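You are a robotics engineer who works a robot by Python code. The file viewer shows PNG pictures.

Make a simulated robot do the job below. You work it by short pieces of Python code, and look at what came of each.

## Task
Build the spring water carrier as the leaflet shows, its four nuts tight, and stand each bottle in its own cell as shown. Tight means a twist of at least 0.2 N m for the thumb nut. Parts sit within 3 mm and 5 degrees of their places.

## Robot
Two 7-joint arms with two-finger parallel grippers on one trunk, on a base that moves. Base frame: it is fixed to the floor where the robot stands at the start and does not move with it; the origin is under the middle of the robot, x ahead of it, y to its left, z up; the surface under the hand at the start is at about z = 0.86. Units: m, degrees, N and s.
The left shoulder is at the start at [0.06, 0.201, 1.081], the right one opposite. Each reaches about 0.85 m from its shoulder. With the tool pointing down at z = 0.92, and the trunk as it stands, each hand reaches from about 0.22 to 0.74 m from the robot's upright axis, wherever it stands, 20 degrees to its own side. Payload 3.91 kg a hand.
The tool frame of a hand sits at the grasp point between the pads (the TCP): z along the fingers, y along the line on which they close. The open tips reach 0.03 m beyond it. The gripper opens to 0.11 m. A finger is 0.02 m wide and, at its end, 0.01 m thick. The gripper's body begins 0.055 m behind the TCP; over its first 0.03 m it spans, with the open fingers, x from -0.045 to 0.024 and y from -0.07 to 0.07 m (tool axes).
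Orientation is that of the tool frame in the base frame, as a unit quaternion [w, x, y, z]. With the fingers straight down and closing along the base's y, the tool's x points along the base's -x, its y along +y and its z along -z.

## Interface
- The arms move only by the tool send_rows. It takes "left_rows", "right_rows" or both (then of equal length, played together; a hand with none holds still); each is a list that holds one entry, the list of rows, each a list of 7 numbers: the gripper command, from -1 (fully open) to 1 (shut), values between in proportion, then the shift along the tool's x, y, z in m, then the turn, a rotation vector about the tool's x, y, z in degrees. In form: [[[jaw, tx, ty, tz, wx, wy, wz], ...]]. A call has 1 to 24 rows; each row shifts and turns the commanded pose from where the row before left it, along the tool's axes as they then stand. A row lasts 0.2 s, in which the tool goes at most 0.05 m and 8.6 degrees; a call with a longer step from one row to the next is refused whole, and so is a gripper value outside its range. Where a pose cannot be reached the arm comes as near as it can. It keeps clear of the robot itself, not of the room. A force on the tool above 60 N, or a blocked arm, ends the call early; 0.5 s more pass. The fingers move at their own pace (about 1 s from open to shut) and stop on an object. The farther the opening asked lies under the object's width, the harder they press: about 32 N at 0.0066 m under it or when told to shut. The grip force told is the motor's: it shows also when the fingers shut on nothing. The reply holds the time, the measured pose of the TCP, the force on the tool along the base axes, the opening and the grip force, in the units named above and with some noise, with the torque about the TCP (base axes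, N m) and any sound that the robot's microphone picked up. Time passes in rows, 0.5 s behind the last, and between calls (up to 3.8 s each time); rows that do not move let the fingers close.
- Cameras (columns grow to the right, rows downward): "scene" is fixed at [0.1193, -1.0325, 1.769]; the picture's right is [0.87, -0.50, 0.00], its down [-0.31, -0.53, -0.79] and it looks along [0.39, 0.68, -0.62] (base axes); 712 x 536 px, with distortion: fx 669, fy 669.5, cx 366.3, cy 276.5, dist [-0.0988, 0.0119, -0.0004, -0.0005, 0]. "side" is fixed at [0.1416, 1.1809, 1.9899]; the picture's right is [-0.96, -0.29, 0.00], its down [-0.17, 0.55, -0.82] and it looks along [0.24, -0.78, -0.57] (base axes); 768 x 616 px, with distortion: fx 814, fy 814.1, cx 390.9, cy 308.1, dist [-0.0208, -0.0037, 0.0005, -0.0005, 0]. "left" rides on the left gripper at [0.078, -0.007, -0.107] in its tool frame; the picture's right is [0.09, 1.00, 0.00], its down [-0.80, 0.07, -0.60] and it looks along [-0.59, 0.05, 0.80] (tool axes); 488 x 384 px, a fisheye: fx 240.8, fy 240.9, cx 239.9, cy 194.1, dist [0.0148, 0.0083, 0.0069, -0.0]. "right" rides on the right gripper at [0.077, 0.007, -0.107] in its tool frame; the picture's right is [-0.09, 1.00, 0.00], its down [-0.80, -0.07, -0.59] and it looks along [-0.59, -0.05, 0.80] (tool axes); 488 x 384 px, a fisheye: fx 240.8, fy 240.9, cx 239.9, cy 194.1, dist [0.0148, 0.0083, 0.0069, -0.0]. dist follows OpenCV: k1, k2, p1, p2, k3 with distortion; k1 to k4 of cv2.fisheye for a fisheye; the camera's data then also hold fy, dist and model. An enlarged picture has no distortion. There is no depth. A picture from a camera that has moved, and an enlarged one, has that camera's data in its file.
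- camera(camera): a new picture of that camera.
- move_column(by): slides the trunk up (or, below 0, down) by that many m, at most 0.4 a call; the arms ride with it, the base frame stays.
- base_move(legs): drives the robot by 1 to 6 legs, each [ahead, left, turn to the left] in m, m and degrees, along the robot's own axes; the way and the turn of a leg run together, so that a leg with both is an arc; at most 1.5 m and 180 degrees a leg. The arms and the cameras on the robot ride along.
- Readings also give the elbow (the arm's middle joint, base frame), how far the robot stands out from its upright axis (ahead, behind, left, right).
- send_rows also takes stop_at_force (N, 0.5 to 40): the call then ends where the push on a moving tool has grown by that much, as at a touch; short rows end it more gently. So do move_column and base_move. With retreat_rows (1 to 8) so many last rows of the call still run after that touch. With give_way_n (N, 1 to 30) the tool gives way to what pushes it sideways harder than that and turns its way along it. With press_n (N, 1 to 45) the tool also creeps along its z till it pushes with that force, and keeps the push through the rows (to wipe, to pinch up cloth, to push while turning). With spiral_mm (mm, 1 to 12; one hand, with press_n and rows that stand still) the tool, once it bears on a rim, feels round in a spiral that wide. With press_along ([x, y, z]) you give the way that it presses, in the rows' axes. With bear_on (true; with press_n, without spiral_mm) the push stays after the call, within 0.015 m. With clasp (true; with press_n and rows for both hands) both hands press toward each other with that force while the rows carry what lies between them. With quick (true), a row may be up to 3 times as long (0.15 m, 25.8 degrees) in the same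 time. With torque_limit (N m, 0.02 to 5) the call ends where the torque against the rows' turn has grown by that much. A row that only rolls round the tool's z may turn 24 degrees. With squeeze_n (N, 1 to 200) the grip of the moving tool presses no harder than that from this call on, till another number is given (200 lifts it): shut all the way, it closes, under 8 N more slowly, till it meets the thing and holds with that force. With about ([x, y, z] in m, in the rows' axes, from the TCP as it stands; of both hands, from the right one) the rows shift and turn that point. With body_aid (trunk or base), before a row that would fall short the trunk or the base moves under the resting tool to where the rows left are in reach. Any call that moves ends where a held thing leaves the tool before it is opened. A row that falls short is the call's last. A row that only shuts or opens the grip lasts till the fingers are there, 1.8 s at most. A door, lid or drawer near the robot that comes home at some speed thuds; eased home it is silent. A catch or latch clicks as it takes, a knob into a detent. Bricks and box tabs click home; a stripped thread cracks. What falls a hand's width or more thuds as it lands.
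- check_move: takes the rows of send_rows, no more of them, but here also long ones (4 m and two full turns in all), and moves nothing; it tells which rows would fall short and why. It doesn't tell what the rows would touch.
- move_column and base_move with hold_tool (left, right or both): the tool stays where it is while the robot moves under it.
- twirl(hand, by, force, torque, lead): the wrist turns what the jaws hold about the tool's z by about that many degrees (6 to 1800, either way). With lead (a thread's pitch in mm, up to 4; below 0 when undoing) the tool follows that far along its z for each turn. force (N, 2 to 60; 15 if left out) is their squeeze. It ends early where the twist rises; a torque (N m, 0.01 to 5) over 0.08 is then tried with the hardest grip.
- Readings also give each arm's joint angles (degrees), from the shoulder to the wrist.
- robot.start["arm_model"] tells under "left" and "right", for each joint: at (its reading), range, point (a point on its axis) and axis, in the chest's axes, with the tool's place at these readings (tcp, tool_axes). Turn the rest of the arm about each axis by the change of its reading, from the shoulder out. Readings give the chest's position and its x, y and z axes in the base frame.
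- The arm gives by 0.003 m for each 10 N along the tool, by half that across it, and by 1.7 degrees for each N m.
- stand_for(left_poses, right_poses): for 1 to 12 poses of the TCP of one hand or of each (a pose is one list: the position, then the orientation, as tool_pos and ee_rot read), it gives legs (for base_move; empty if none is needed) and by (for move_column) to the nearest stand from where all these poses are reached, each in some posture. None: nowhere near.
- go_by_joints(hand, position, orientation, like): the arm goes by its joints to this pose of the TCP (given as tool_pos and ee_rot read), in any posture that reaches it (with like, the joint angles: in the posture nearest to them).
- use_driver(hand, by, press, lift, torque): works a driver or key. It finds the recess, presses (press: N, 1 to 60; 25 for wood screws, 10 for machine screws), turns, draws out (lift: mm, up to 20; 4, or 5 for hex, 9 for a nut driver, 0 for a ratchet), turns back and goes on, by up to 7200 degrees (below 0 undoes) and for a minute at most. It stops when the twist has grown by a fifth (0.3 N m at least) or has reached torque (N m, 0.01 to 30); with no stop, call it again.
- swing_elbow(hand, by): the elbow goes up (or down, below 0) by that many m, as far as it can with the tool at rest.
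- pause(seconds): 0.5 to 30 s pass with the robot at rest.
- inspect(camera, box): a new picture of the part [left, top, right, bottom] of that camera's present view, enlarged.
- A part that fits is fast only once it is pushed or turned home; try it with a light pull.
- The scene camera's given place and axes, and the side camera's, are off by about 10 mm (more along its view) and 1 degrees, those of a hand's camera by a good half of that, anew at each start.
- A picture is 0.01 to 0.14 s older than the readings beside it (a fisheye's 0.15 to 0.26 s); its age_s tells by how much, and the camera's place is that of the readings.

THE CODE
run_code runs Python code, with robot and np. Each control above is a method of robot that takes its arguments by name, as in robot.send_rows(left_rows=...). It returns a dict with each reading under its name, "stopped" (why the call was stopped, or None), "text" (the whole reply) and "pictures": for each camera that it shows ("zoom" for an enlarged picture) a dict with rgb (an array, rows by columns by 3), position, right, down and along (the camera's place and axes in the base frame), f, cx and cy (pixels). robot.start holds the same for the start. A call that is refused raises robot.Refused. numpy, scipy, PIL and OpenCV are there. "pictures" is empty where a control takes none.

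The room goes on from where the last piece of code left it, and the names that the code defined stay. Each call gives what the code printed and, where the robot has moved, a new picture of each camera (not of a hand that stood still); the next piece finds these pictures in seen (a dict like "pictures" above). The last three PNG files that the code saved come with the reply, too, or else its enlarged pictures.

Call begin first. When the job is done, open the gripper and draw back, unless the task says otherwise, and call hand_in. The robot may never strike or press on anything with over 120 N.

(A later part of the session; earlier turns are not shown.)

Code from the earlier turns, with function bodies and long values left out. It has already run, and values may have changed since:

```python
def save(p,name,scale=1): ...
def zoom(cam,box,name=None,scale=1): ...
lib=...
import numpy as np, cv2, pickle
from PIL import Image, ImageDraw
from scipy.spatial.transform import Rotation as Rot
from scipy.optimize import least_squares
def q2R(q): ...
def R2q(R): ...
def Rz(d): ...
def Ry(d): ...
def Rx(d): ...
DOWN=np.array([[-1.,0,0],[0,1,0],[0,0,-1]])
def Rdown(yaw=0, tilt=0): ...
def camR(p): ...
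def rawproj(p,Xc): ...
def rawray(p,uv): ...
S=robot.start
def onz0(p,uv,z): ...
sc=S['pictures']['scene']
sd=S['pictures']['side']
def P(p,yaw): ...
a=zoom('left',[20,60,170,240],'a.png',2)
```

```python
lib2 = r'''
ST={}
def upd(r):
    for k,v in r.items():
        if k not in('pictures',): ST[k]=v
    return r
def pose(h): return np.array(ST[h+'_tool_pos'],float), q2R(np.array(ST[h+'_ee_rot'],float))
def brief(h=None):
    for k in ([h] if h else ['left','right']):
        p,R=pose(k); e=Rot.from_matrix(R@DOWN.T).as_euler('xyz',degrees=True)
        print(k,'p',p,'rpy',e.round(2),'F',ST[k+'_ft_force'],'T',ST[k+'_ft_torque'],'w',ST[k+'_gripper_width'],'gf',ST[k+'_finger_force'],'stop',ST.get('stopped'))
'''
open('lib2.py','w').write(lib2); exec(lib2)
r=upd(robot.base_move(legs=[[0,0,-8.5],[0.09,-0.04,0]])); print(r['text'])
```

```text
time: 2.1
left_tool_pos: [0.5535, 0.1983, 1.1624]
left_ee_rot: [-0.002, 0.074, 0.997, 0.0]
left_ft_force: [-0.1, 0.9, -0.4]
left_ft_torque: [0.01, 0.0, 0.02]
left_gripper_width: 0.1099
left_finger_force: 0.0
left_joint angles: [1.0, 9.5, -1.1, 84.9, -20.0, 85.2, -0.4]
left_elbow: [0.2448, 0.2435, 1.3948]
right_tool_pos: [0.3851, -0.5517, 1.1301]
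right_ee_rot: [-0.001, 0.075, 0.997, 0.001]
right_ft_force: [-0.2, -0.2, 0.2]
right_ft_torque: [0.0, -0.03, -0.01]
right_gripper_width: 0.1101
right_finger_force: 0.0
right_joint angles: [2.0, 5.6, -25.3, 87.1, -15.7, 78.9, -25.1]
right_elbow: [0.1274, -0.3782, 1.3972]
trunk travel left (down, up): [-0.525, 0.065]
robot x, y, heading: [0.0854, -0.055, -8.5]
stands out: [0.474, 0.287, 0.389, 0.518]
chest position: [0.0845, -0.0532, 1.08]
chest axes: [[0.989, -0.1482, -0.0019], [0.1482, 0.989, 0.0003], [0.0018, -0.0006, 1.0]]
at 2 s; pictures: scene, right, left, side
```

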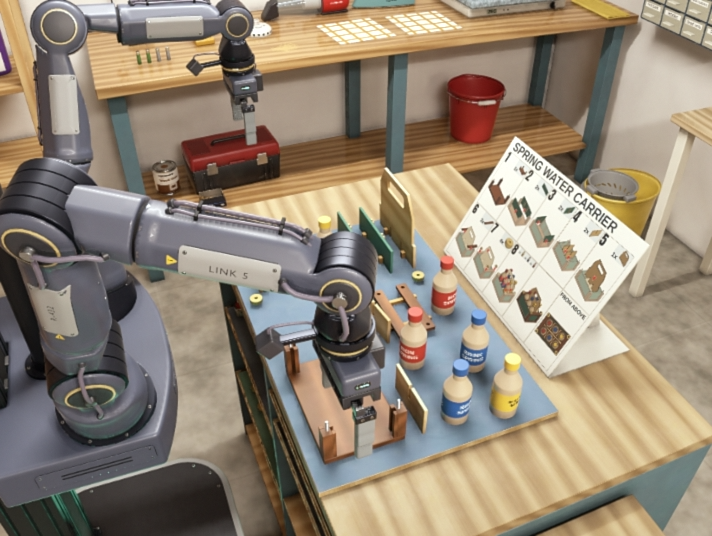

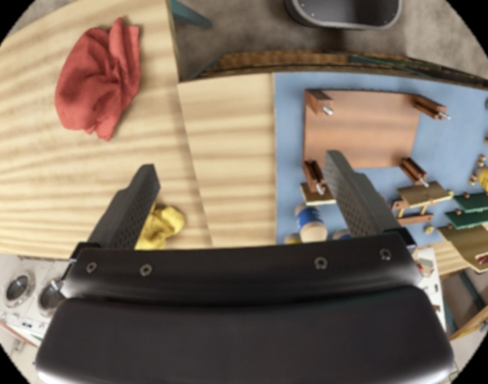

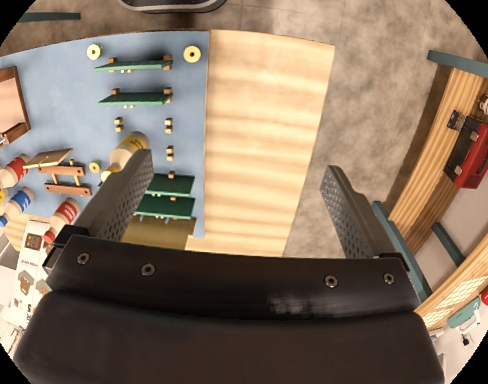

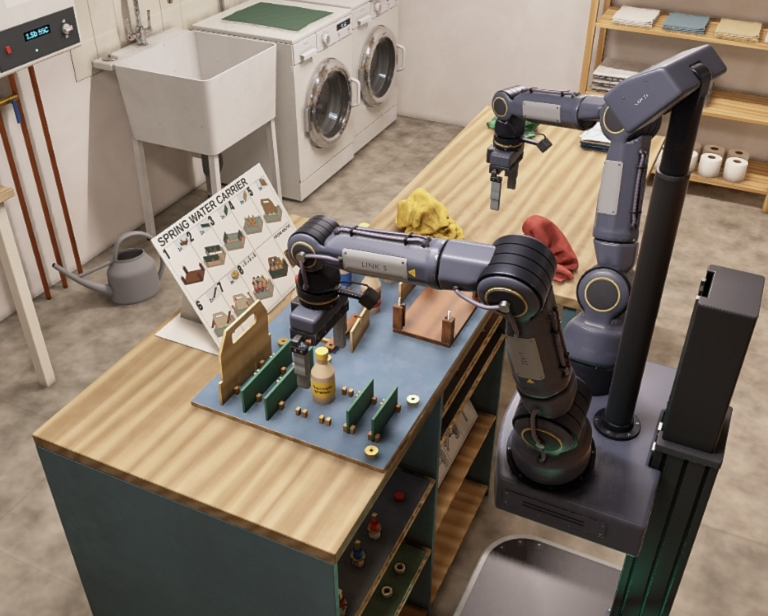

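```python
lib2 = r'''
ST={}
WR=Rz(8.5)   # base -> work
def upd(r):
    for k,v in r.items():
        if k not in('pictures',): ST[k]=v
    return r
def pose(h): return WR@np.array(ST[h+'_tool_pos'],float), WR@q2R(np.array(ST[h+'_ee_rot'],float))
def force(h): return WR@np.array(ST[h+'_ft_force'],float), WR@np.array(ST[h+'_ft_torque'],float)
def rpy(R): return Rot.from_matrix(R@DOWN.T).as_euler('xyz',degrees=True)
def brief(h=None):
    for k in ([h] if h else ['left','right']):
        p,R=pose(k); F,T=force(k)
        print(k,'p',p,'rpy',rpy(R).round(2),'F',F.round(1),'T',T.round(2),'w',ST[k+'_gripper_width'],'gf',ST[k+'_finger_force'],'stop',ST.get('stopped'))
def extra(r):
    ls=[l for l in r['text'].split('\n') if not l.startswith(('time','left_','right_','trunk travel','robot x','stands out','chest '))]
    if ls: print('  >>',' | '.join(ls))
JAW={'left':-1.,'right':-1.}
def jawfor(w): return float(np.clip(1-2*w/0.11,-1,1))
def mkrows(p,R,way,jaw,step=0.03,astep=7.0):
    rows=[]
    for (p2,R2) in way:
        p2=np.array(p2,float)
        rv=Rot.from_matrix(R.T@R2).as_rotvec()
        n=max(1,int(np.ceil(max(np.linalg.norm(p2-p)/step,np.degrees(np.linalg.norm(rv))/astep)-1e-9)))
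        dp=(p2-p)/n; dR=Rot.from_rotvec(rv/n).as_matrix()
        for i in range(n):
            rows.append([float(jaw)]+[float(x) for x in R.T@dp]+[float(x) for x in np.degrees(rv/n)])
            R=R@dR
        p=p2
    return rows
def send(h,rows,**kw):
    r=upd(robot.send_rows(**{h+'_rows':[rows]},**kw)); JAW[h]=rows[-1][0]; extra(r); return r
def check(h,way,jaw=None):
    p,R=pose(h); rows=[]
    for (p2,R2) in way:
        p2=np.array(p2,float); rv=Rot.from_matrix(R.T@R2).as_rotvec()
        rows.append([JAW[h]]+[float(x) for x in R.T@(p2-p)]+[float(x) for x in np.degrees(rv)]); p,R=p2,R2
    return robot.check_move(**{h+'_rows':[rows]})['text']
def path(h,way,jaw=None,step=0.03,astep=7.0,**kw):
    if jaw is None: jaw=JAW[h]
    p,R=pose(h); rows=mkrows(p,R,way,jaw,step,astep)
    nch=int(np.ceil(len(rows)/24)); sz=int(np.ceil(len(rows)/nch))
    for i in range(0,len(rows),sz):
        r=send(h,rows[i:i+sz],**kw)
        if r['stopped']: print('STOPPED',r['stopped']); break
    return r
def goto(h,p=None,R=None,**kw):
    p0,R0=pose(h)
    return path(h,[(p0 if p is None else p,R0 if R is None else R)],**kw)
def W(pic,cam):
    q=dict(pic); q['cam']=cam; q['Rs']=WR@camR(pic); 
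    U,_,Vt=np.linalg.svd(q['Rs']); q['Rs']=U@Vt
    q['ps']=WR@np.array(pic['position']); return q
def snap(cam):
    r=robot.camera(camera=cam); return W(r['pictures'][cam],cam)
def zoom(cam,box,name=None,scale=1):
    r=robot.inspect(camera=cam,box=[int(round(b)) for b in box]); p=W(r['pictures']['zoom'],cam)
    if name: save(p,name,scale)
    return p
'''
open('lib2.py','w').write(lib2); exec(lib2)
upd(r)
for i in range(5):
    rr=robot.camera(camera='left'); p=rr['pictures']['left']; print(p['position'],p['along'],p['right'],list(rr.keys()) if i==0 else '')
brief()
print(check('right',[((0.35,-0.62,1.2),Rdown(0))]))
goto('right',(0.35,-0.62,1.2),Rdown(0)); brief('right')
for i in range(3):
    upd(robot.pause(seconds=0.5)); brief('right')
```

```text
[0.4766 0.2043 1.2677] [ 0.5911 -0.0354 -0.8058] [ 0.0597  0.9983 -0.0001] ['stopped', 'text', 'taken', 'pictures']
[0.4766 0.2043 1.2677] [ 0.5911 -0.0354 -0.8058] [ 0.0597  0.9983 -0.0001] 
[0.4766 0.2043 1.2677] [ 0.5911 -0.0354 -0.8058] [ 0.0597  0.9983 -0.0001] 
[0.4766 0.2043 1.2677] [ 0.5911 -0.0354 -0.8058] [ 0.0597  0.9983 -0.0001] 
[0.4766 0.2043 1.2677] [ 0.5911 -0.0354 -0.8058] [ 0.0597  0.9983 -0.0001] 
left p [0.5181 0.2779 1.1624] rpy [-0.02  0.23  0.01] F [-0.2  0.9 -0.4] T [0.01 0.   0.02] w 0.1099 gf 0.0 stop None
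right p [ 0.4624 -0.4887  1.1301] rpy [ 0.11  0.12 -0.1 ] F [-0.2 -0.2  0.2] T [ 0.   -0.03 -0.01] w 0.1101 gf 0.0 stop None
every row is in reach
  >> right joints allow a turn about the tool's z of: [230.0, -110.0]
right p [ 0.3493 -0.6194  1.2034] rpy [0.11 0.12 0.01] F [ 0.2 -0.5 -0.7] T [ 0.04 -0.05 -0.01] w 0.1101 gf 0.1 stop None
right p [ 0.3494 -0.6194  1.2033] rpy [0.11 0.12 0.01] F [-0.   0.3 -0.1] T [0.02 0.02 0.05] w 0.1101 gf 0.1 stop None
right p [ 0.3494 -0.6195  1.2033] rpy [ 0.11  0.12 -0.1 ] F [-0.3 -0.  -0.2] T [-0.02 -0.02  0.  ] w 0.1101 gf 0.1 stop None
right p [ 0.3494 -0.6195  1.2033] rpy [ 0.11  0.12 -0.1 ] F [-0.1 -0.2  0.2] T [-0.    0.01 -0.01] w 0.1101 gf 0.2 stop None
at 6 s; pictures: scene, right, side
```

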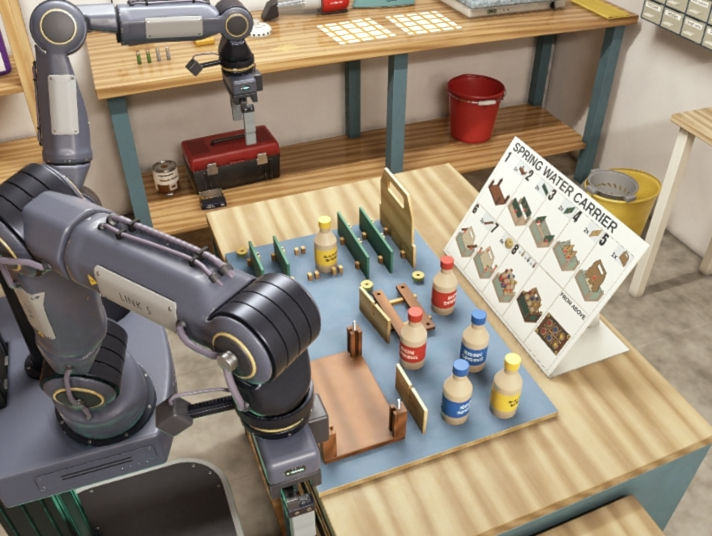

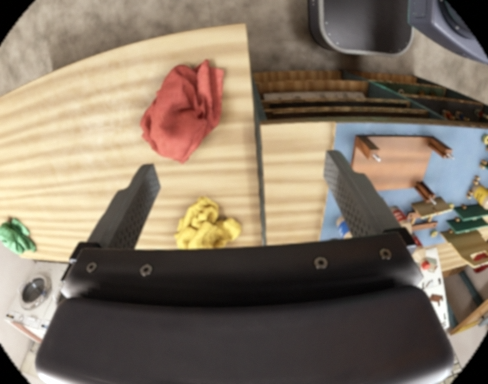

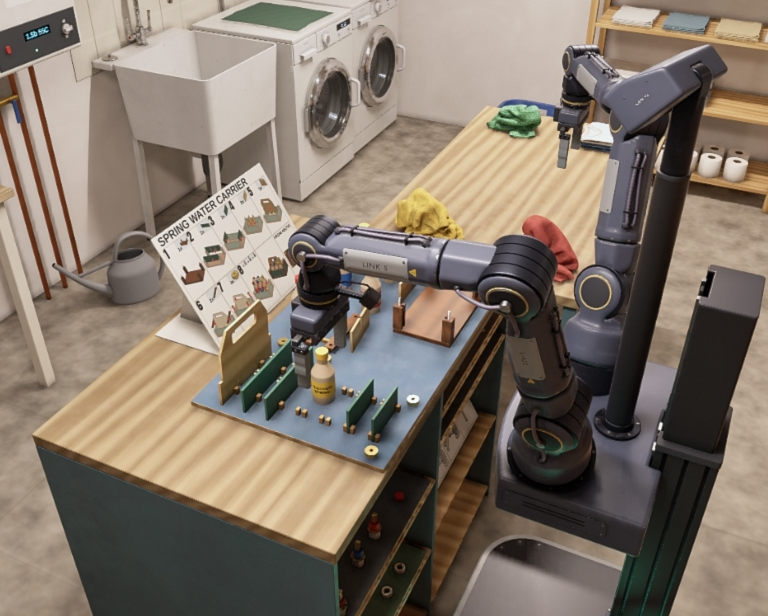

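```python
lib3 = r'''
CAL={c:np.zeros(6) for c in ('left','right','scene','side')}
def campose(p,cal=None):
    c=CAL[p['cam']] if cal is None else cal
    return p['ps']+p['Rs']@c[:3], p['Rs']@Rot.from_rotvec(c[3:]).as_matrix()
def proj(p,X,cal=None):
    o,R=campose(p,cal); return rawproj(p,(np.atleast_2d(X)-o)@R)
def ray(p,uv):
    o,R=campose(p); return o,R@rawray(p,uv)
def onz(p,uv,z):
    o,d=ray(p,uv); return o+d*(z-o[2])/d[2]
def onplane(p,uv,p0,n):
    o,d=ray(p,uv); return o+d*np.dot(np.array(p0)-o,n)/np.dot(d,n)
def tri(obs):
    A=np.zeros((3,3)); b=np.zeros(3); rs=[ray(p,uv) for p,uv in obs]
    for o,d in rs:
        M=np.eye(3)-np.outer(d,d); A+=M; b+=M@o
    X=np.linalg.solve(A,b)
    return X,[round(1000*np.linalg.norm(np.cross(X-o,d)),2) for o,d in rs]
def look(cam,X,pad=0.0,name=None,scale=1,s=None):
    if s is None: s=snap(cam)
    X=np.atleast_2d(np.array(X,float))
    if pad: X=np.vstack([X+pad*e for e in np.vstack([np.eye(3),-np.eye(3)])])
    uv=proj(s,X); H,Wd=s['rgb'].shape[:2]
    b=[max(0,uv[:,0].min()),max(0,uv[:,1].min()),min(Wd,uv[:,0].max()),min(H,uv[:,1].max())]
    return zoom(cam,b,name,scale)
def rect(p,o,ex,ey,nx,ny,res):
    # image of the plane o + i*res*ex + j*res*ey
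    i,j=np.meshgrid(np.arange(nx),np.arange(ny))
    X=np.array(o)+res*(i.reshape(-1,1)*np.array(ex)+j.reshape(-1,1)*np.array(ey))
    uv=proj(p,X).reshape(ny,nx,2).astype(np.float32)
    return cv2.remap(p['rgb'],uv[...,0]+PXO,uv[...,1]+PXO,cv2.INTER_CUBIC)
PXO=0.0
def sheet(ims,name,cols=3,size=None):
    ims=[Image.fromarray(i['rgb'] if isinstance(i,dict) else i) for i in ims]
    if size: ims=[i.resize((size,int(size*i.height/i.width)),Image.LANCZOS) for i in ims]
    w=max(i.width for i in ims); h=max(i.height for i in ims); rows=(len(ims)+cols-1)//cols
    out=Image.new('RGB',(w*min(cols,len(ims)),h*rows))
    for k,i in enumerate(ims): out.paste(i,(w*(k%cols),h*(k//cols)))
    out.save(name)
def wait(t=0.5): return upd(robot.pause(seconds=t))
'''
open('lib3.py','w').write(lib3); exec(lib3)
sc=W(S['pictures']['scene'],'scene'); sd=W(S['pictures']['side'],'side')
LC=[]
for a,b in [((516,136),(150,239)),((648,244),(260,163)),((549,377),(316,266))]:
    X,e=tri([(sc,a),(sd,b)]); print(X,e); LC.append(X)
LC.append(LC[0]+LC[2]-LC[1]); LC=np.array(LC); print(LC)
for n,a,b in [('mat_fr',(557,412),(None)),('handle top r',(406,196),(254,302)),('handle top l',(386,168),(224,331)),('ycap',(325,219),(321,352)),('nut1',(241,252),(372,451)),('nut2',(256,299),(413,399))]:
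    if b: print(n,tri([(sc,a),(sd,b)]))
poses=[((0.65,0.1,1.2),Rdown(0,-25)),((0.7,0.0,1.2),Rdown(0,-40)),((0.7,0.15,1.2),Rdown(-40,-20)),((0.72,0.15,1.2),Rdown(-85,0)),((0.72,0.0,1.2),Rx(-20)@Rdown(-85,0)),((0.7,-0.1,1.2),Rdown(40,-20)),((0.72,-0.1,1.2),Rdown(85,0))]
print(Rdown(0,-25)[:,2])
print(check('left',poses))
```

```text
[1.046  0.0848 1.1381] [np.float64(6.57), np.float64(6.57)]
[ 1.0498 -0.3345  1.1332] [np.float64(7.11), np.float64(7.11)]
[ 0.9043 -0.3364  0.8721] [np.float64(9.79), np.float64(9.79)]
[[ 1.046   0.0848  1.1381]
 [ 1.0498 -0.3345  1.1332]
 [ 0.9043 -0.3364  0.8721]
 [ 0.9005  0.0829  0.877 ]]
handle top r (array([0.7958, 0.0822, 1.049 ]), [np.float64(11.55), np.float64(11.55)])
handle top l (array([0.7939, 0.1936, 1.0545]), [np.float64(7.08), np.float64(7.08)])
ycap (array([0.6253, 0.1169, 1.0072]), [np.float64(7.19), np.float64(7.19)])
nut1 (array([0.4609, 0.2178, 0.8991]), [np.float64(10.26), np.float64(10.26)])
nut2 (array([0.453 , 0.0491, 0.897 ]), [np.float64(10.54), np.float64(10.54)])
[ 0.4226  0.     -0.9063]
left hand would fall short: row 4, 5, 6, 7 (row 4: joint 6 at its end (1 is at the shoulder); short by 0.003 m and 5.0 degrees; no clear posture reaches the last pose from here; it does with the base 0.2 m ahead and 0.0 to the left; with body_aid the robot looks for a place from which the rows are in reach)
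at 6 s; pictures: scene, side
```

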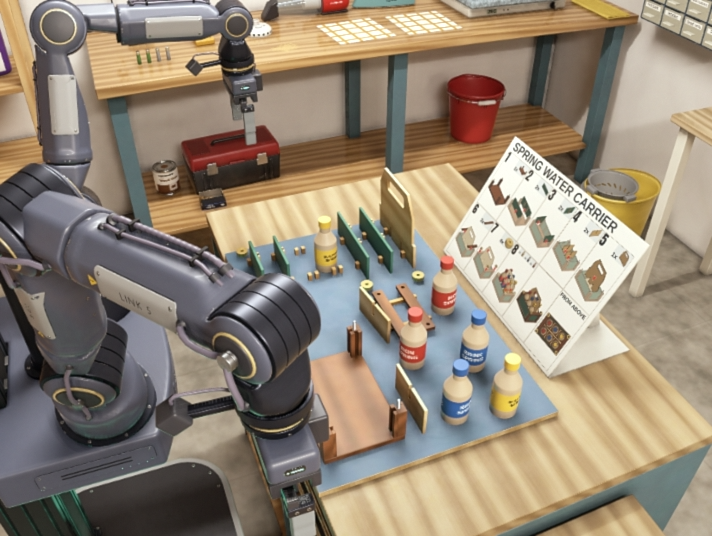

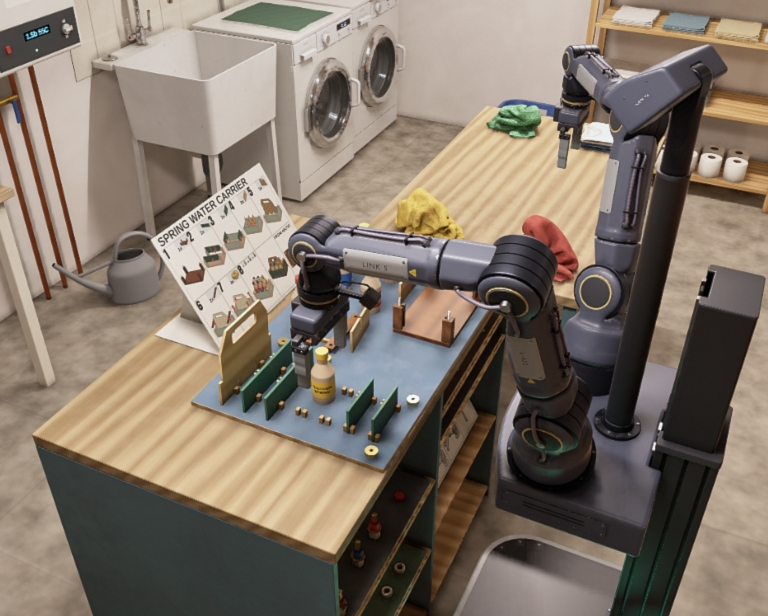

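```python
upd(robot.move_column(by=0.05)); brief()
poses=[((0.62,0.1,1.17),Rdown(0,-25)),((0.7,0.0,1.17),Rdown(0,-45)),((0.68,0.1,1.17),Rdown(-40,-25)),((0.68,0.1,1.15),Rdown(-85,0)),((0.72,0.05,1.15),Ry(-20)@Rdown(-85,-15)),((0.7,-0.08,1.15),Ry(-25)@Rdown(-60,0)),((0.62,-0.1,1.15),Rdown(0,-30)),((0.66,-0.15,1.15),Rdown(40,-20)),((0.68,-0.15,1.13),Ry(-20)@Rdown(85,0)),((0.62,-0.15,1.12),Rdown(85,0))]
print(check('left',poses))
```

```text
left p [0.5172 0.2775 1.2115] rpy [-0.02  0.23  0.01] F [-0.3  0.3 -0.4] T [-0.01  0.01  0.01] w 0.1099 gf 0.0 stop None
right p [ 0.3488 -0.6182  1.2531] rpy [ 0.11  0.12 -0.1 ] F [-0.   0.2  0.6] T [ 0.02 -0.01 -0.01] w 0.1101 gf 0.1 stop None
every row is in reach
at 7 s; pictures: scene, right, left, side
```

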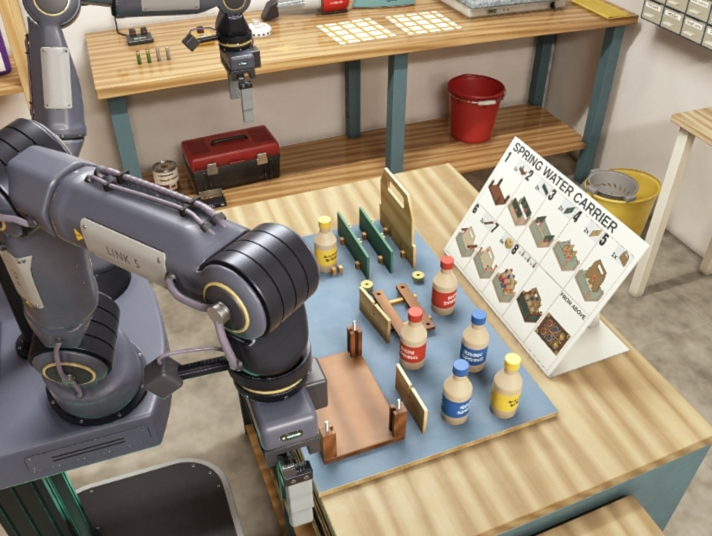

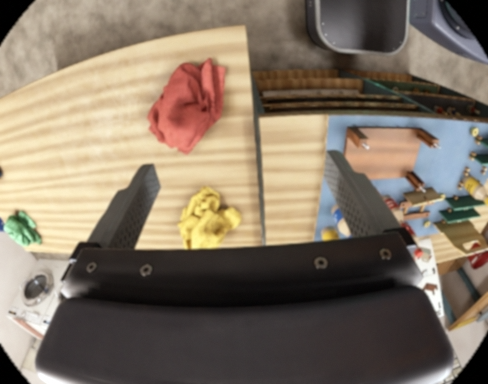

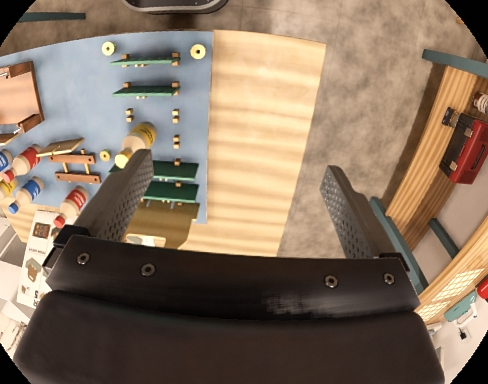

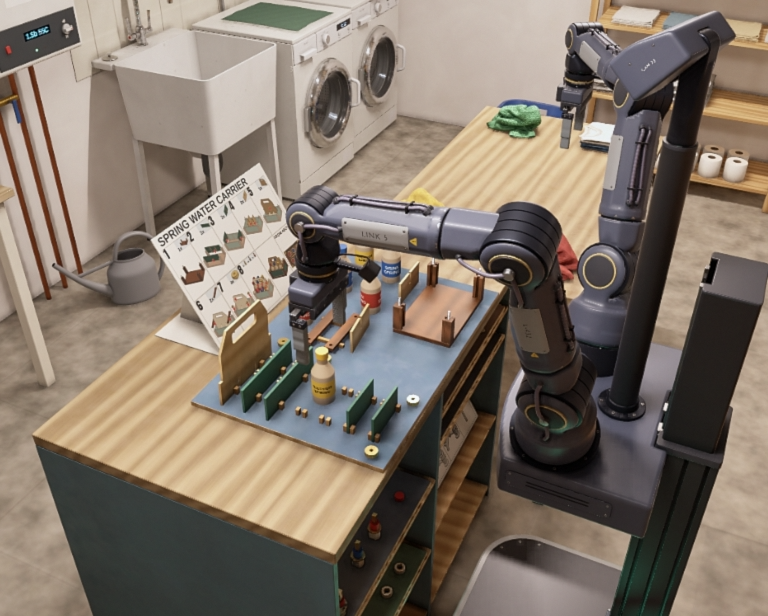

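```python
VL=[]
MATP={'bars':[(0.62,-0.17,0.88),(0.76,0.04,0.88),(0.62,0.04,0.88),(0.76,-0.17,0.88)],
      'car':[(0.44,-0.38,0.87),(0.6,-0.15,0.87),(0.44,-0.15,0.96),(0.6,-0.38,0.96),(0.44,-0.38,0.96),(0.6,-0.15,0.96)]}
for p,R in poses:
    r=goto('left',p,R)
    if r['stopped']: break
    wait(0.7); brief('left')
    s=snap('left'); d={'full':s,'pose':pose('left')}
    d['leaf']=look('left',LC,0.01,s=s)
    VL.append(d)
sheet([d['leaf'] for d in VL],'a.png',4,400)
sheet([d['full'] for d in VL],'b.png',4,400)
```

```text
>> left joints allow a turn about the tool's z of: [220.0, -210.0]
left p [0.6193 0.1011 1.1684] rpy [ -0.12 -25.15   0.06] F [-0.3 -0.8  0. ] T [0.01 0.01 0.  ] w 0.1099 gf 0.0 stop None
  >> left joints allow a turn about the tool's z of: [240.0, -190.0]
left p [ 0.6999 -0.0016  1.1701] rpy [  0.21 -44.79  -0.15] F [0.3 0.5 0.4] T [ 0.01 -0.04  0.02] w 0.1099 gf 0.0 stop None
  >> left joints allow a turn about the tool's z of: [170.0, -240.0]
left p [0.6798 0.1019 1.1725] rpy [  0.24 -25.08 -39.8 ] F [-1.  -0.1 -0.4] T [-0.01  0.01  0.  ] w 0.1099 gf 0.1 stop None
  >> left joints allow a turn about the tool's z of: [120.0, -250.0]
left p [0.6819 0.0991 1.149 ] rpy [  0.01  -0.16 -85.23] F [-0.5 -0.2 -0.3] T [0.03 0.   0.  ] w 0.1099 gf 0.0 stop None
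  >> left joints allow a turn about the tool's z of: [120.0, -280.0]
left p [0.7195 0.0501 1.1497] rpy [ 20.53 -15.6  -90.58] F [ 0.6  0.5 -0.2] T [0.02 0.02 0.  ] w 0.1099 gf 0.0 stop None
  >> left joints allow a turn about the tool's z of: [160.0, -230.0]
left p [ 0.6997 -0.0802  1.1508] rpy [ 22.06 -12.31 -62.36] F [-0.  -0.6  0.2] T [ 0.    0.   -0.01] w 0.1099 gf 0.1 stop None
  >> left joints allow a turn about the tool's z of: [240.0, -180.0]
left p [ 0.6187 -0.0995  1.1498] rpy [  0.17 -30.1   -0.1 ] F [ 0.1  0.3 -0.4] T [ 0.02 -0.01  0.  ] w 0.1099 gf 0.1 stop None
  >> left joints allow a turn about the tool's z of: [260.0, -90.0]
left p [ 0.6608 -0.1499  1.1493] rpy [  0.24 -19.93  40.03] F [0.8 0.3 0.2] T [-0.01 -0.01 -0.01] w 0.1099 gf 0.1 stop None
  >> left joints allow a turn about the tool's z of: [310.0, -60.0]
left p [ 0.6801 -0.1493  1.1308] rpy [-19.95  -1.26  85.28] F [-1.1 -0.9 -0.7] T [ 0.   -0.02  0.02] w 0.1099 gf 0.1 stop None
  >> left joints allow a turn about the tool's z of: [310.0, -50.0]
left p [ 0.6201 -0.1505  1.1208] rpy [-0.3 -0.2 85.1] F [-0.5  0.7  1. ] T [-0.02  0.01  0.  ] w 0.1099 gf 0.0 stop None
at 32 s; pictures: scene, left, side, a.png, b.png
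```

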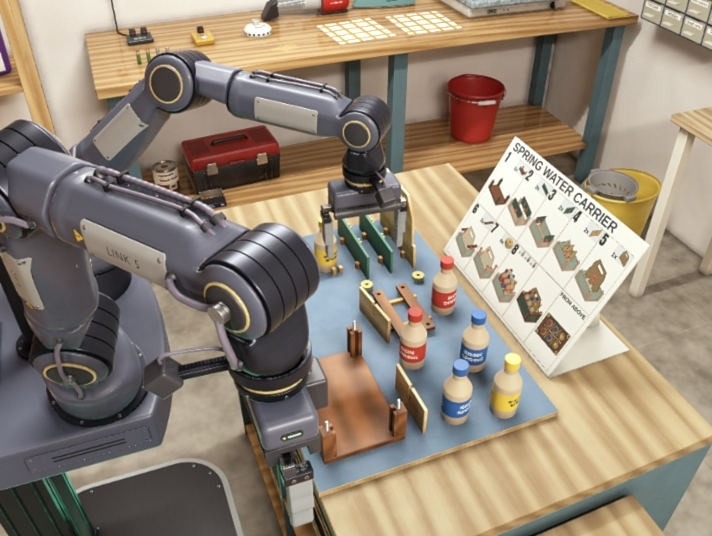

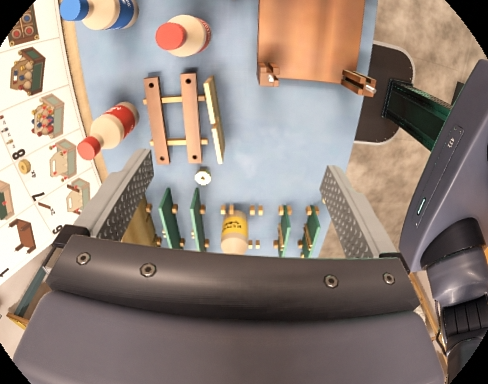

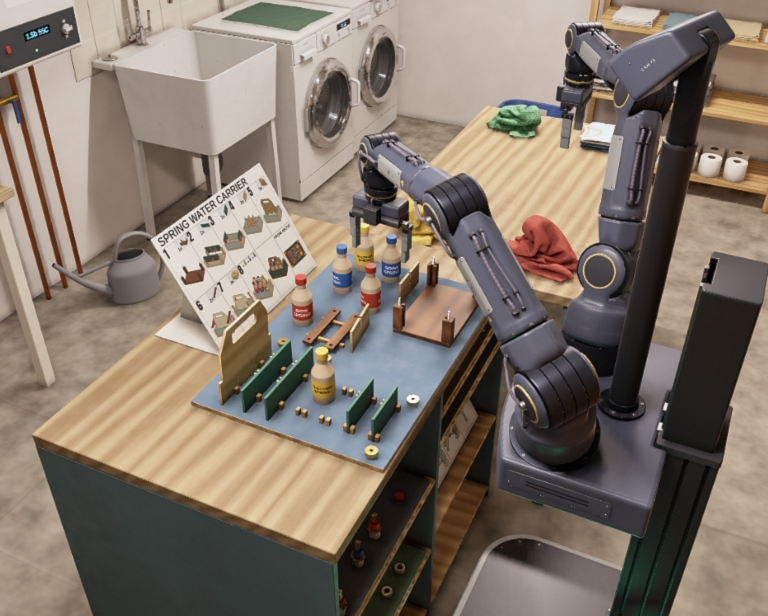

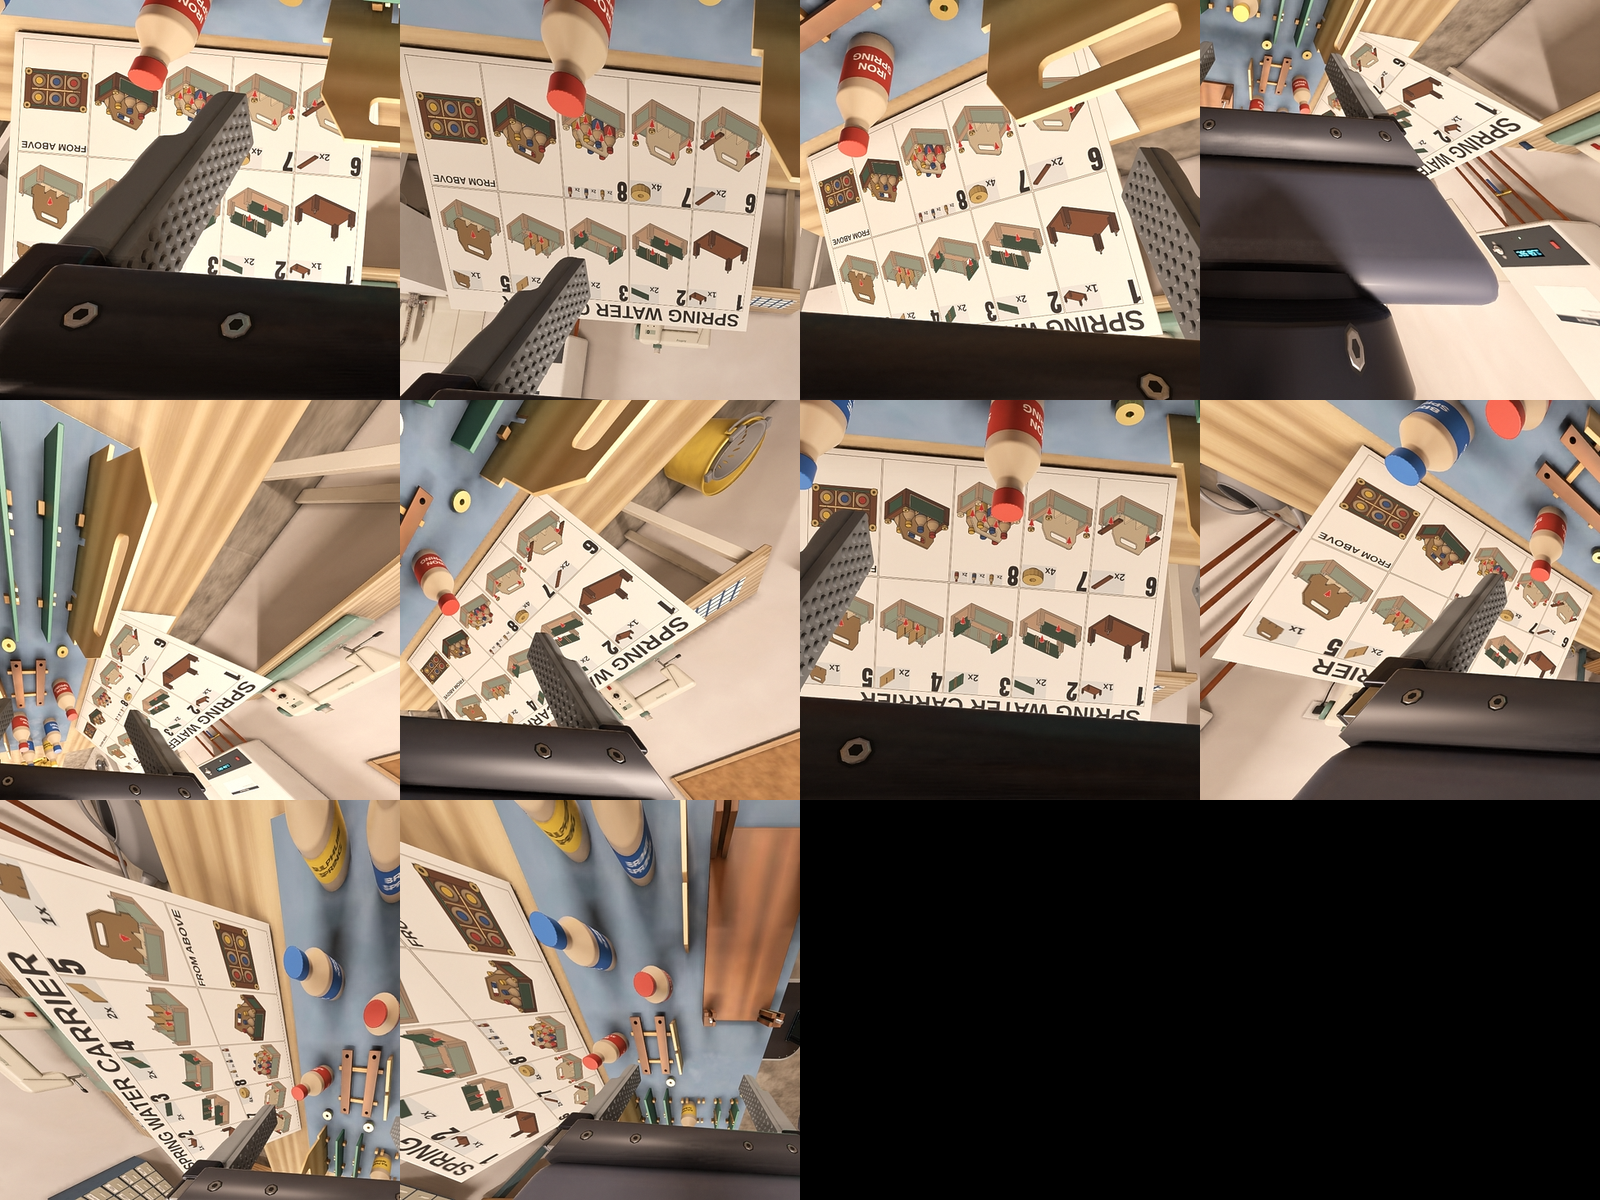

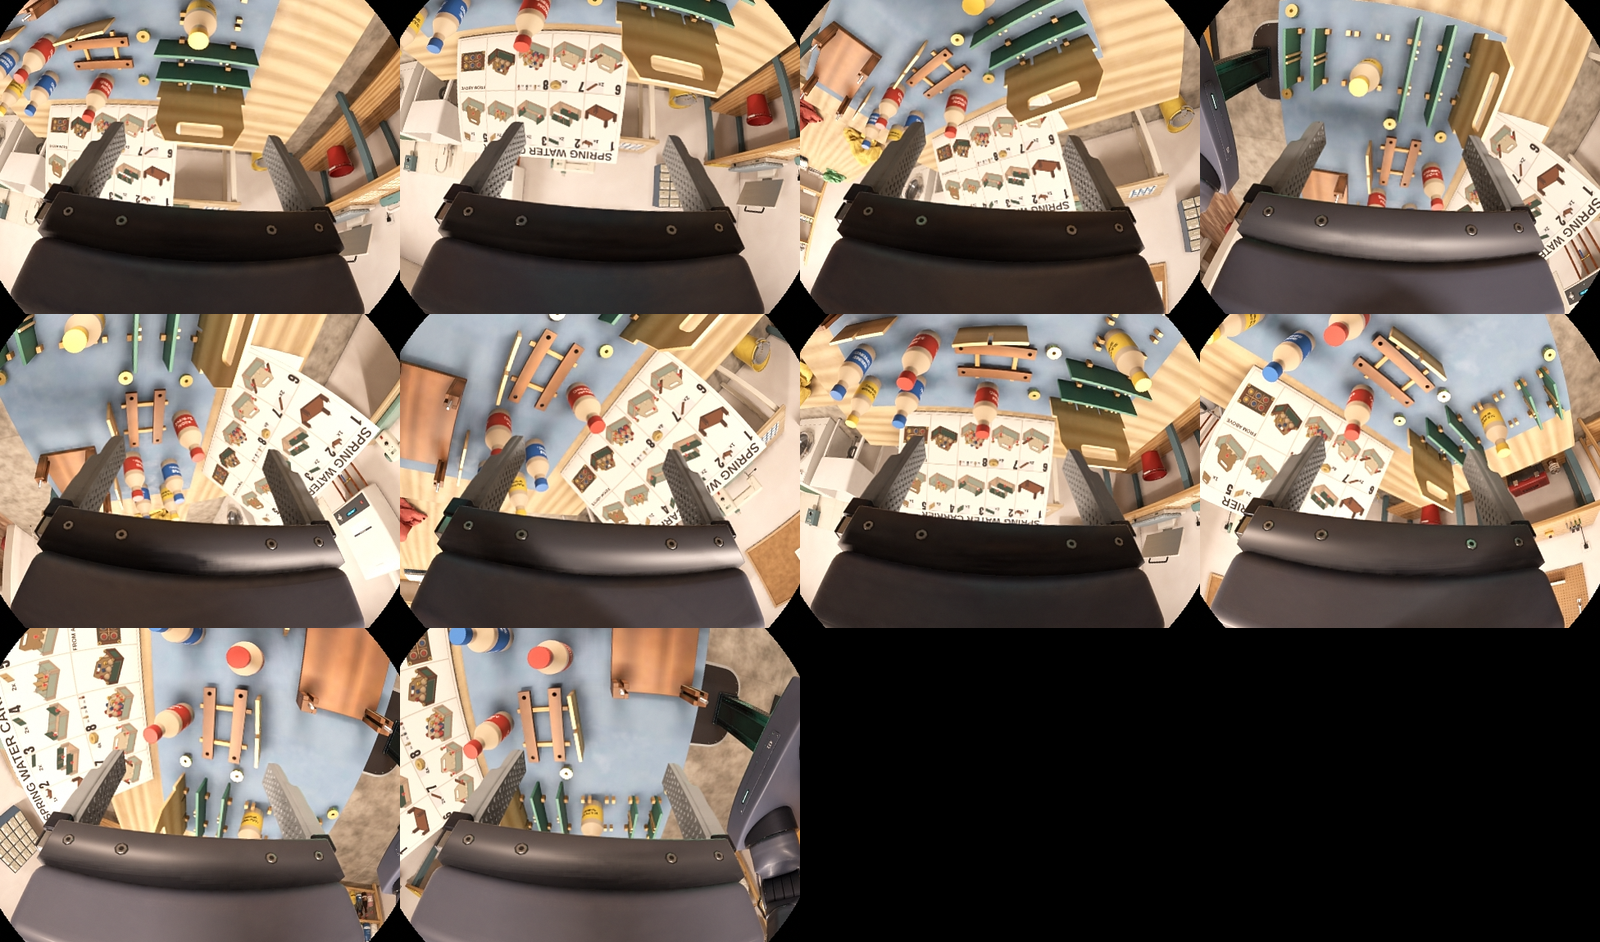

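```python
lib4 = r'''
def planeframe(pp):
    R=Rot.from_rotvec(pp[3:]).as_matrix(); return pp[:3],R[:,0],R[:,1]
RES=0.0005; NX,NY=880,640
def grayrect(p,pp):
    o,ex,ey=planeframe(pp); im=rect(p,o,ex,ey,NX,NY,RES); return cv2.cvtColor(im,cv2.COLOR_RGB2GRAY)
def matchleaf(p,pp,ref,corners):
    g=grayrect(p,pp); sift=cv2.SIFT_create(3000)
    k1,d1=sift.detectAndCompute(ref,None); k2,d2=sift.detectAndCompute(g,None)
    if d2 is None: return None
    m=cv2.BFMatcher().knnMatch(d1,d2,k=2); m=[a for a,b in m if a.distance<0.8*b.distance]
    a=np.float32([k1[x.queryIdx].pt for x in m]); b=np.float32([k2[x.trainIdx].pt for x in m])
    ok=np.linalg.norm(a-b,axis=1)<90; a,b=a[ok],b[ok]
    if len(a)<10: return None
    Hm,inl=cv2.findHomography(a,b,cv2.RANSAC,3.0)
    if Hm is None or inl.sum()<10: return None
    gw=cv2.warpPerspective(g,Hm,(NX,NY),flags=cv2.INTER_CUBIC|cv2.WARP_INVERSE_MAP)
    rb=cv2.GaussianBlur(ref,(0,0),1.2); gw=cv2.GaussianBlur(gw,(0,0),1.0)
    out=[]; h=18; s=5
    for idx,(x,y) in enumerate(corners):
        T=rb[y-h:y+h+1,x-h:x+h+1]; Sx=gw[y-h-s:y+h+s+1,x-h-s:x+h+s+1]
        c=cv2.matchTemplate(Sx,T,cv2.TM_CCOEFF_NORMED); j,i=np.unravel_index(c.argmax(),c.shape)
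        if c.max()<0.93 or i in(0,2*s) or j in(0,2*s): continue
        dx=0.5*(c[j,i-1]-c[j,i+1])/(c[j,i-1]-2*c[j,i]+c[j,i+1]); dy=0.5*(c[j-1,i]-c[j+1,i])/(c[j-1,i]-2*c[j,i]+c[j+1,i])
        q=Hm@np.array([x+i-s+dx,y+j-s+dy,1]); q=q[:2]/q[2]
        o,ex,ey=planeframe(pp); out.append((idx,proj(p,o+RES*(q[0]*ex+q[1]*ey))[0]))
    return out
'''
open('lib4.py','w').write(lib4); exec(lib4)
ex=LC[1]-LC[0]; ex/=np.linalg.norm(ex); ey=LC[3]-LC[0]; ey-=ex*(ey@ex); ey/=np.linalg.norm(ey)
PP=np.r_[LC[0]-0.01*ex-0.01*ey,Rot.from_matrix(np.c_[ex,ey,np.cross(ex,ey)]).as_rotvec()]
zs=zoom('scene',[440,130,660,380]); zd=zoom('side',[145,155,325,345])
ref=grayrect(zs,PP)
sheet([ref,grayrect(zd,PP),grayrect(VL[1]['leaf'],PP),grayrect(VL[8]['leaf'],PP)],'a.png',2)
corners=cv2.goodFeaturesToTrack(cv2.GaussianBlur(ref,(0,0),1.5),300,0.03,16,blockSize=9)[:,0].astype(int)
corners=[(x,y) for x,y in corners if 35<x<NX-35 and 35<y<NY-35]; print(len(corners))
views=[zs,zd]+[d['leaf'] for d in VL]+[d['full'] for d in VL]
MM=[matchleaf(v,PP,ref,corners) for v in views]
print([None if m is None else len(m) for m in MM])
```

```text
281
[281, 274, 118, 235, 198, 83, 177, 196, 199, 148, 237, 158, 84, 188, 118, 79, 161, 171, 149, 115, 180, 94]
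at 32 s; pictures: a.png
```

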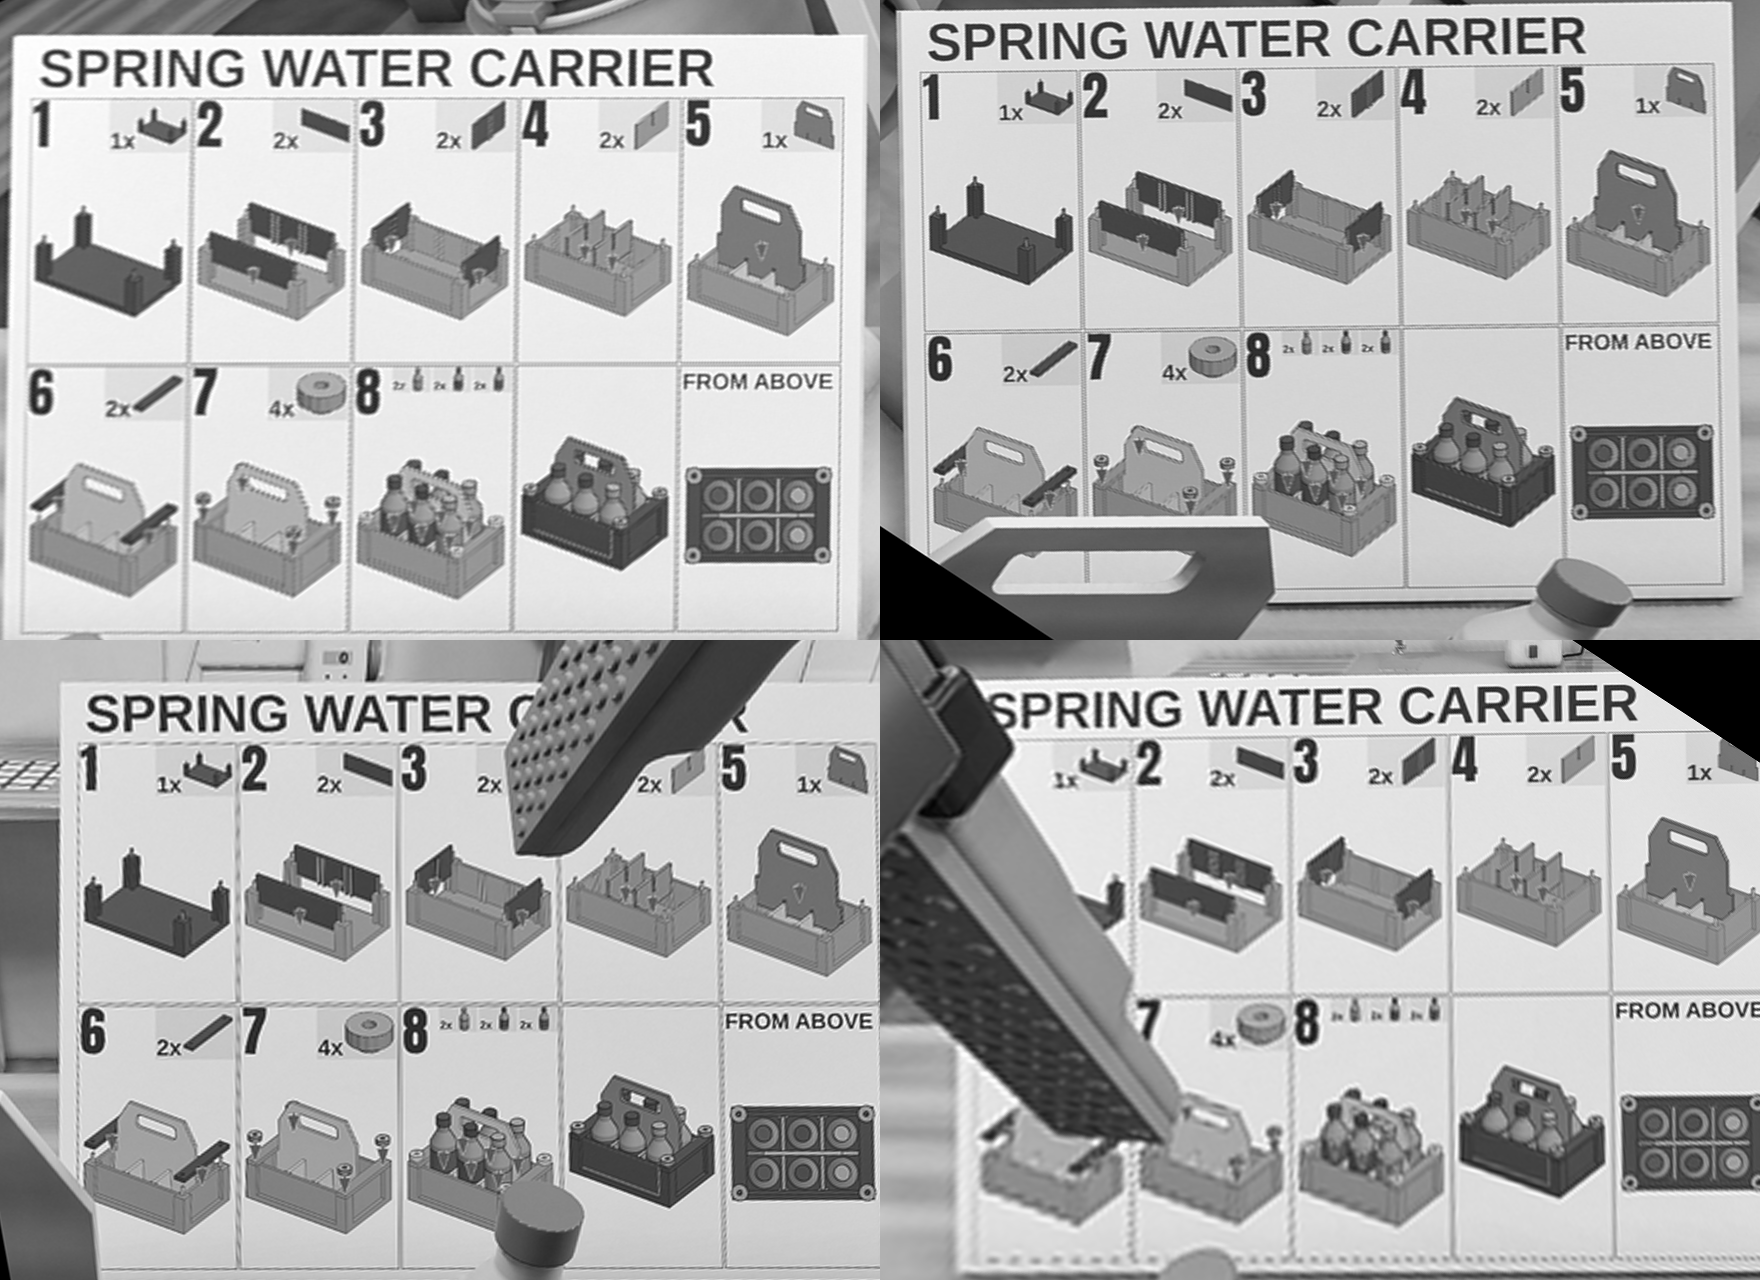

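```python
o,ex,ey=planeframe(PP); cor=np.array(corners,float)
refuv=proj(zs,o+RES*(cor[:,:1]*ex+cor[:,1:]*ey))
refd=np.array([rawray(zs,u) for u in refuv])
def leafpts(x,cs):
    oc,Rc=campose(zs,cs); d=refd@Rc.T
    n=Rot.from_rotvec([x[0],x[1],0]).apply([0,0,1.]); n=np.c_[ex,ey,np.cross(ex,ey)]@n
    p0=LC.mean(0)+x[2]*n
    return oc+d*((p0-oc)@n/(d@n))[:,None]
def solve(views,MM,cams,extra_off=True):
    def res(x,split=False):
        cal={c:x[5+6*i:11+6*i] for i,c in enumerate(cams)}
        X=leafpts(x[:3],cal['scene']); out=[]
        for v,m in zip(views,MM):
            if m is None or v is zs: out.append(np.zeros(0)); continue
            idx=[i for i,_ in m]; uv=np.array([u for _,u in m])
            off=x[3] if 'dist' in v else x[4]
            out.append((proj(v,X[idx],cal[v['cam']])+off-uv).ravel())
        if split: return out
        pri=[np.r_[cal[c][:3]/0.01,cal[c][3:]/0.02]*0.3 for c in cams]
        return np.concatenate(out+pri+[x[3:5]*(0.1 if extra_off else 1000)])
    x0=np.r_[np.zeros(5),np.concatenate([CAL[c] for c in cams])]
    s=least_squares(res,x0,loss='soft_l1',f_scale=0.5,x_scale='jac')
    print('plane',s.x[:3],'off',s.x[3:5])
    for i,c in enumerate(cams): print(c,s.x[5+6*i:8+6*i]*1000,np.degrees(s.x[8+6*i:11+6*i]))
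    for v,e in zip(views,res(s.x,True)):
        if len(e): e=e.reshape(-1,2); print(v['cam'],int(v['f']),len(e),'mean',e.mean(0).round(2),'sd',e.std(0).round(2))
    return s
s=solve(views,MM,['scene','side','left'])
```

```text
plane [-0.0123  0.0109  0.0041] off [-0.4444 -0.2275]
scene [-1.7238 -4.9849  6.4792] [-0.764   0.8691 -0.2092]
side [-11.3169   5.3782   7.3988] [ 0.0676  0.758  -0.0477]
left [ 2.3972 -3.3722  6.4974] [-0.3527 -0.4854 -0.6712]
side 2625 274 mean [-0. -0.] sd [0.06 0.08]
left 525 118 mean [2.28 0.6 ] sd [0.27 0.24]
left 401 235 mean [ 0.51 -0.15] sd [0.17 0.18]
left 561 198 mean [-0.46  0.63] sd [0.14 0.13]
left 186 83 mean [0.51 0.47] sd [0.23 0.17]
left 187 177 mean [-0.18  0.15] sd [0.12 0.16]
left 276 196 mean [-0.43 -0.23] sd [0.09 0.13]
left 542 199 mean [-0.17 -1.49] sd [0.14 0.11]
left 289 148 mean [ 0.56 -0.21] sd [0.19 0.12]
left 191 237 mean [-0.07 -0.12] sd [0.21 0.18]
left 166 158 mean [-0.2   0.44] sd [0.08 0.14]
left 240 84 mean [0.87 0.33] sd [0.19 0.11]
left 240 188 mean [ 0.27 -0.05] sd [0.2 0.1]
left 240 118 mean [-0.04  0.44] sd [0.13 0.12]
left 240 79 mean [0.13 0.35] sd [0.17 0.07]
left 240 161 mean [-0.12  0.19] sd [0.14 0.23]
left 240 171 mean [-0.23 -0.09] sd [0.1  0.14]
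left 240 149 mean [ 0.03 -0.51] sd [0.13 0.12]
left 240 115 mean [ 0.23 -0.04] sd [0.15 0.19]
left 240 180 mean [-0.27 -0.21] sd [0.16 0.15]
left 240 94 mean [-0.47  0.23] sd [0.1 0.1]
at 32 s; pictures: none, as the robot has not moved
```

```python
s=solve(views,MM,['scene','side','left'],extra_off=False)
for i,c in enumerate(['scene','side','left']): CAL[c]=s.x[5+6*i:11+6*i].copy()
LEAF=leafpts(s.x[:3],CAL['scene'])
def settle(h,p,R,tol=0.0003,atol=0.12,n=3,**kw):
    p=np.array(p,float)
    for i in range(n):
        p0,R0=pose(h)
        if np.linalg.norm(p-p0)<tol and np.degrees(Rot.from_matrix(R0.T@R).magnitude())<atol: break
        r=goto(h,p,R,**kw)
        if r['stopped']: return r
def extra(r):
    ls=[l for l in r['text'].split('\n') if not l.startswith(('time','left_','right_','trunk travel','robot x','stands out','chest ')) and 'joints allow' not in l]
    if ls: print('  >>',' | '.join(ls))
print(check('left',[((0.52,-0.24,1.08),Rdown(90))]))
goto('left',(0.52,-0.24,1.08),Rdown(90)); wait(0.6); brief('left')
s1=snap('left'); z1=look('left',MATP['car'],0.01,'a.png',2,s=s1)
```

```text
plane [-0.0112  0.011   0.0042] off [-0.0007  0.0002]
scene [-3.0381 -4.7501  6.43  ] [-0.7636  0.9261 -0.2583]
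side [-10.5291   6.5333   6.9678] [ 0.0905  0.736  -0.0178]
left [ 2.8696 -2.7081  6.3399] [-0.331  -0.4714 -0.6783]
side 2625 274 mean [-0. -0.] sd [0.06 0.08]
left 525 118 mean [2.09 0.37] sd [0.29 0.25]
left 401 235 mean [ 0.39 -0.3 ] sd [0.2  0.18]
left 561 198 mean [-0.71  0.4 ] sd [0.16 0.13]
left 186 83 mean [0.39 0.31] sd [0.17 0.12]
left 187 177 mean [-0.2   0.12] sd [0.18 0.21]
left 276 196 mean [-0.55 -0.35] sd [0.12 0.18]
left 542 199 mean [-0.46 -1.7 ] sd [0.17 0.12]
left 289 148 mean [ 0.45 -0.31] sd [0.19 0.15]
left 191 237 mean [-0.14 -0.17] sd [0.23 0.18]
left 166 158 mean [-0.24  0.35] sd [0.08 0.1 ]
left 240 84 mean [1.15 0.59] sd [0.16 0.11]
left 240 188 mean [0.53 0.21] sd [0.18 0.1 ]
left 240 118 mean [0.2  0.68] sd [0.12 0.12]
left 240 79 mean [0.37 0.46] sd [0.14 0.09]
left 240 161 mean [0.06 0.32] sd [0.15 0.28]
left 240 171 mean [-0.05  0.07] sd [0.1  0.17]
left 240 149 mean [ 0.25 -0.25] sd [0.14 0.12]
left 240 115 mean [0.47 0.17] sd [0.12 0.18]
left 240 180 mean [-0.02  0.01] sd [0.13 0.12]
left 240 94 mean [-0.19  0.39] sd [0.08 0.07]
every row is in reach
left p [ 0.5187 -0.2393  1.0801] rpy [ 0.31  0.19 89.74] F [-0.5 -0.5 -1.2] T [ 0.   -0.02  0.03] w 0.1099 gf 0.0 stop None
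at 34 s; pictures: scene, left, side, a.png
```

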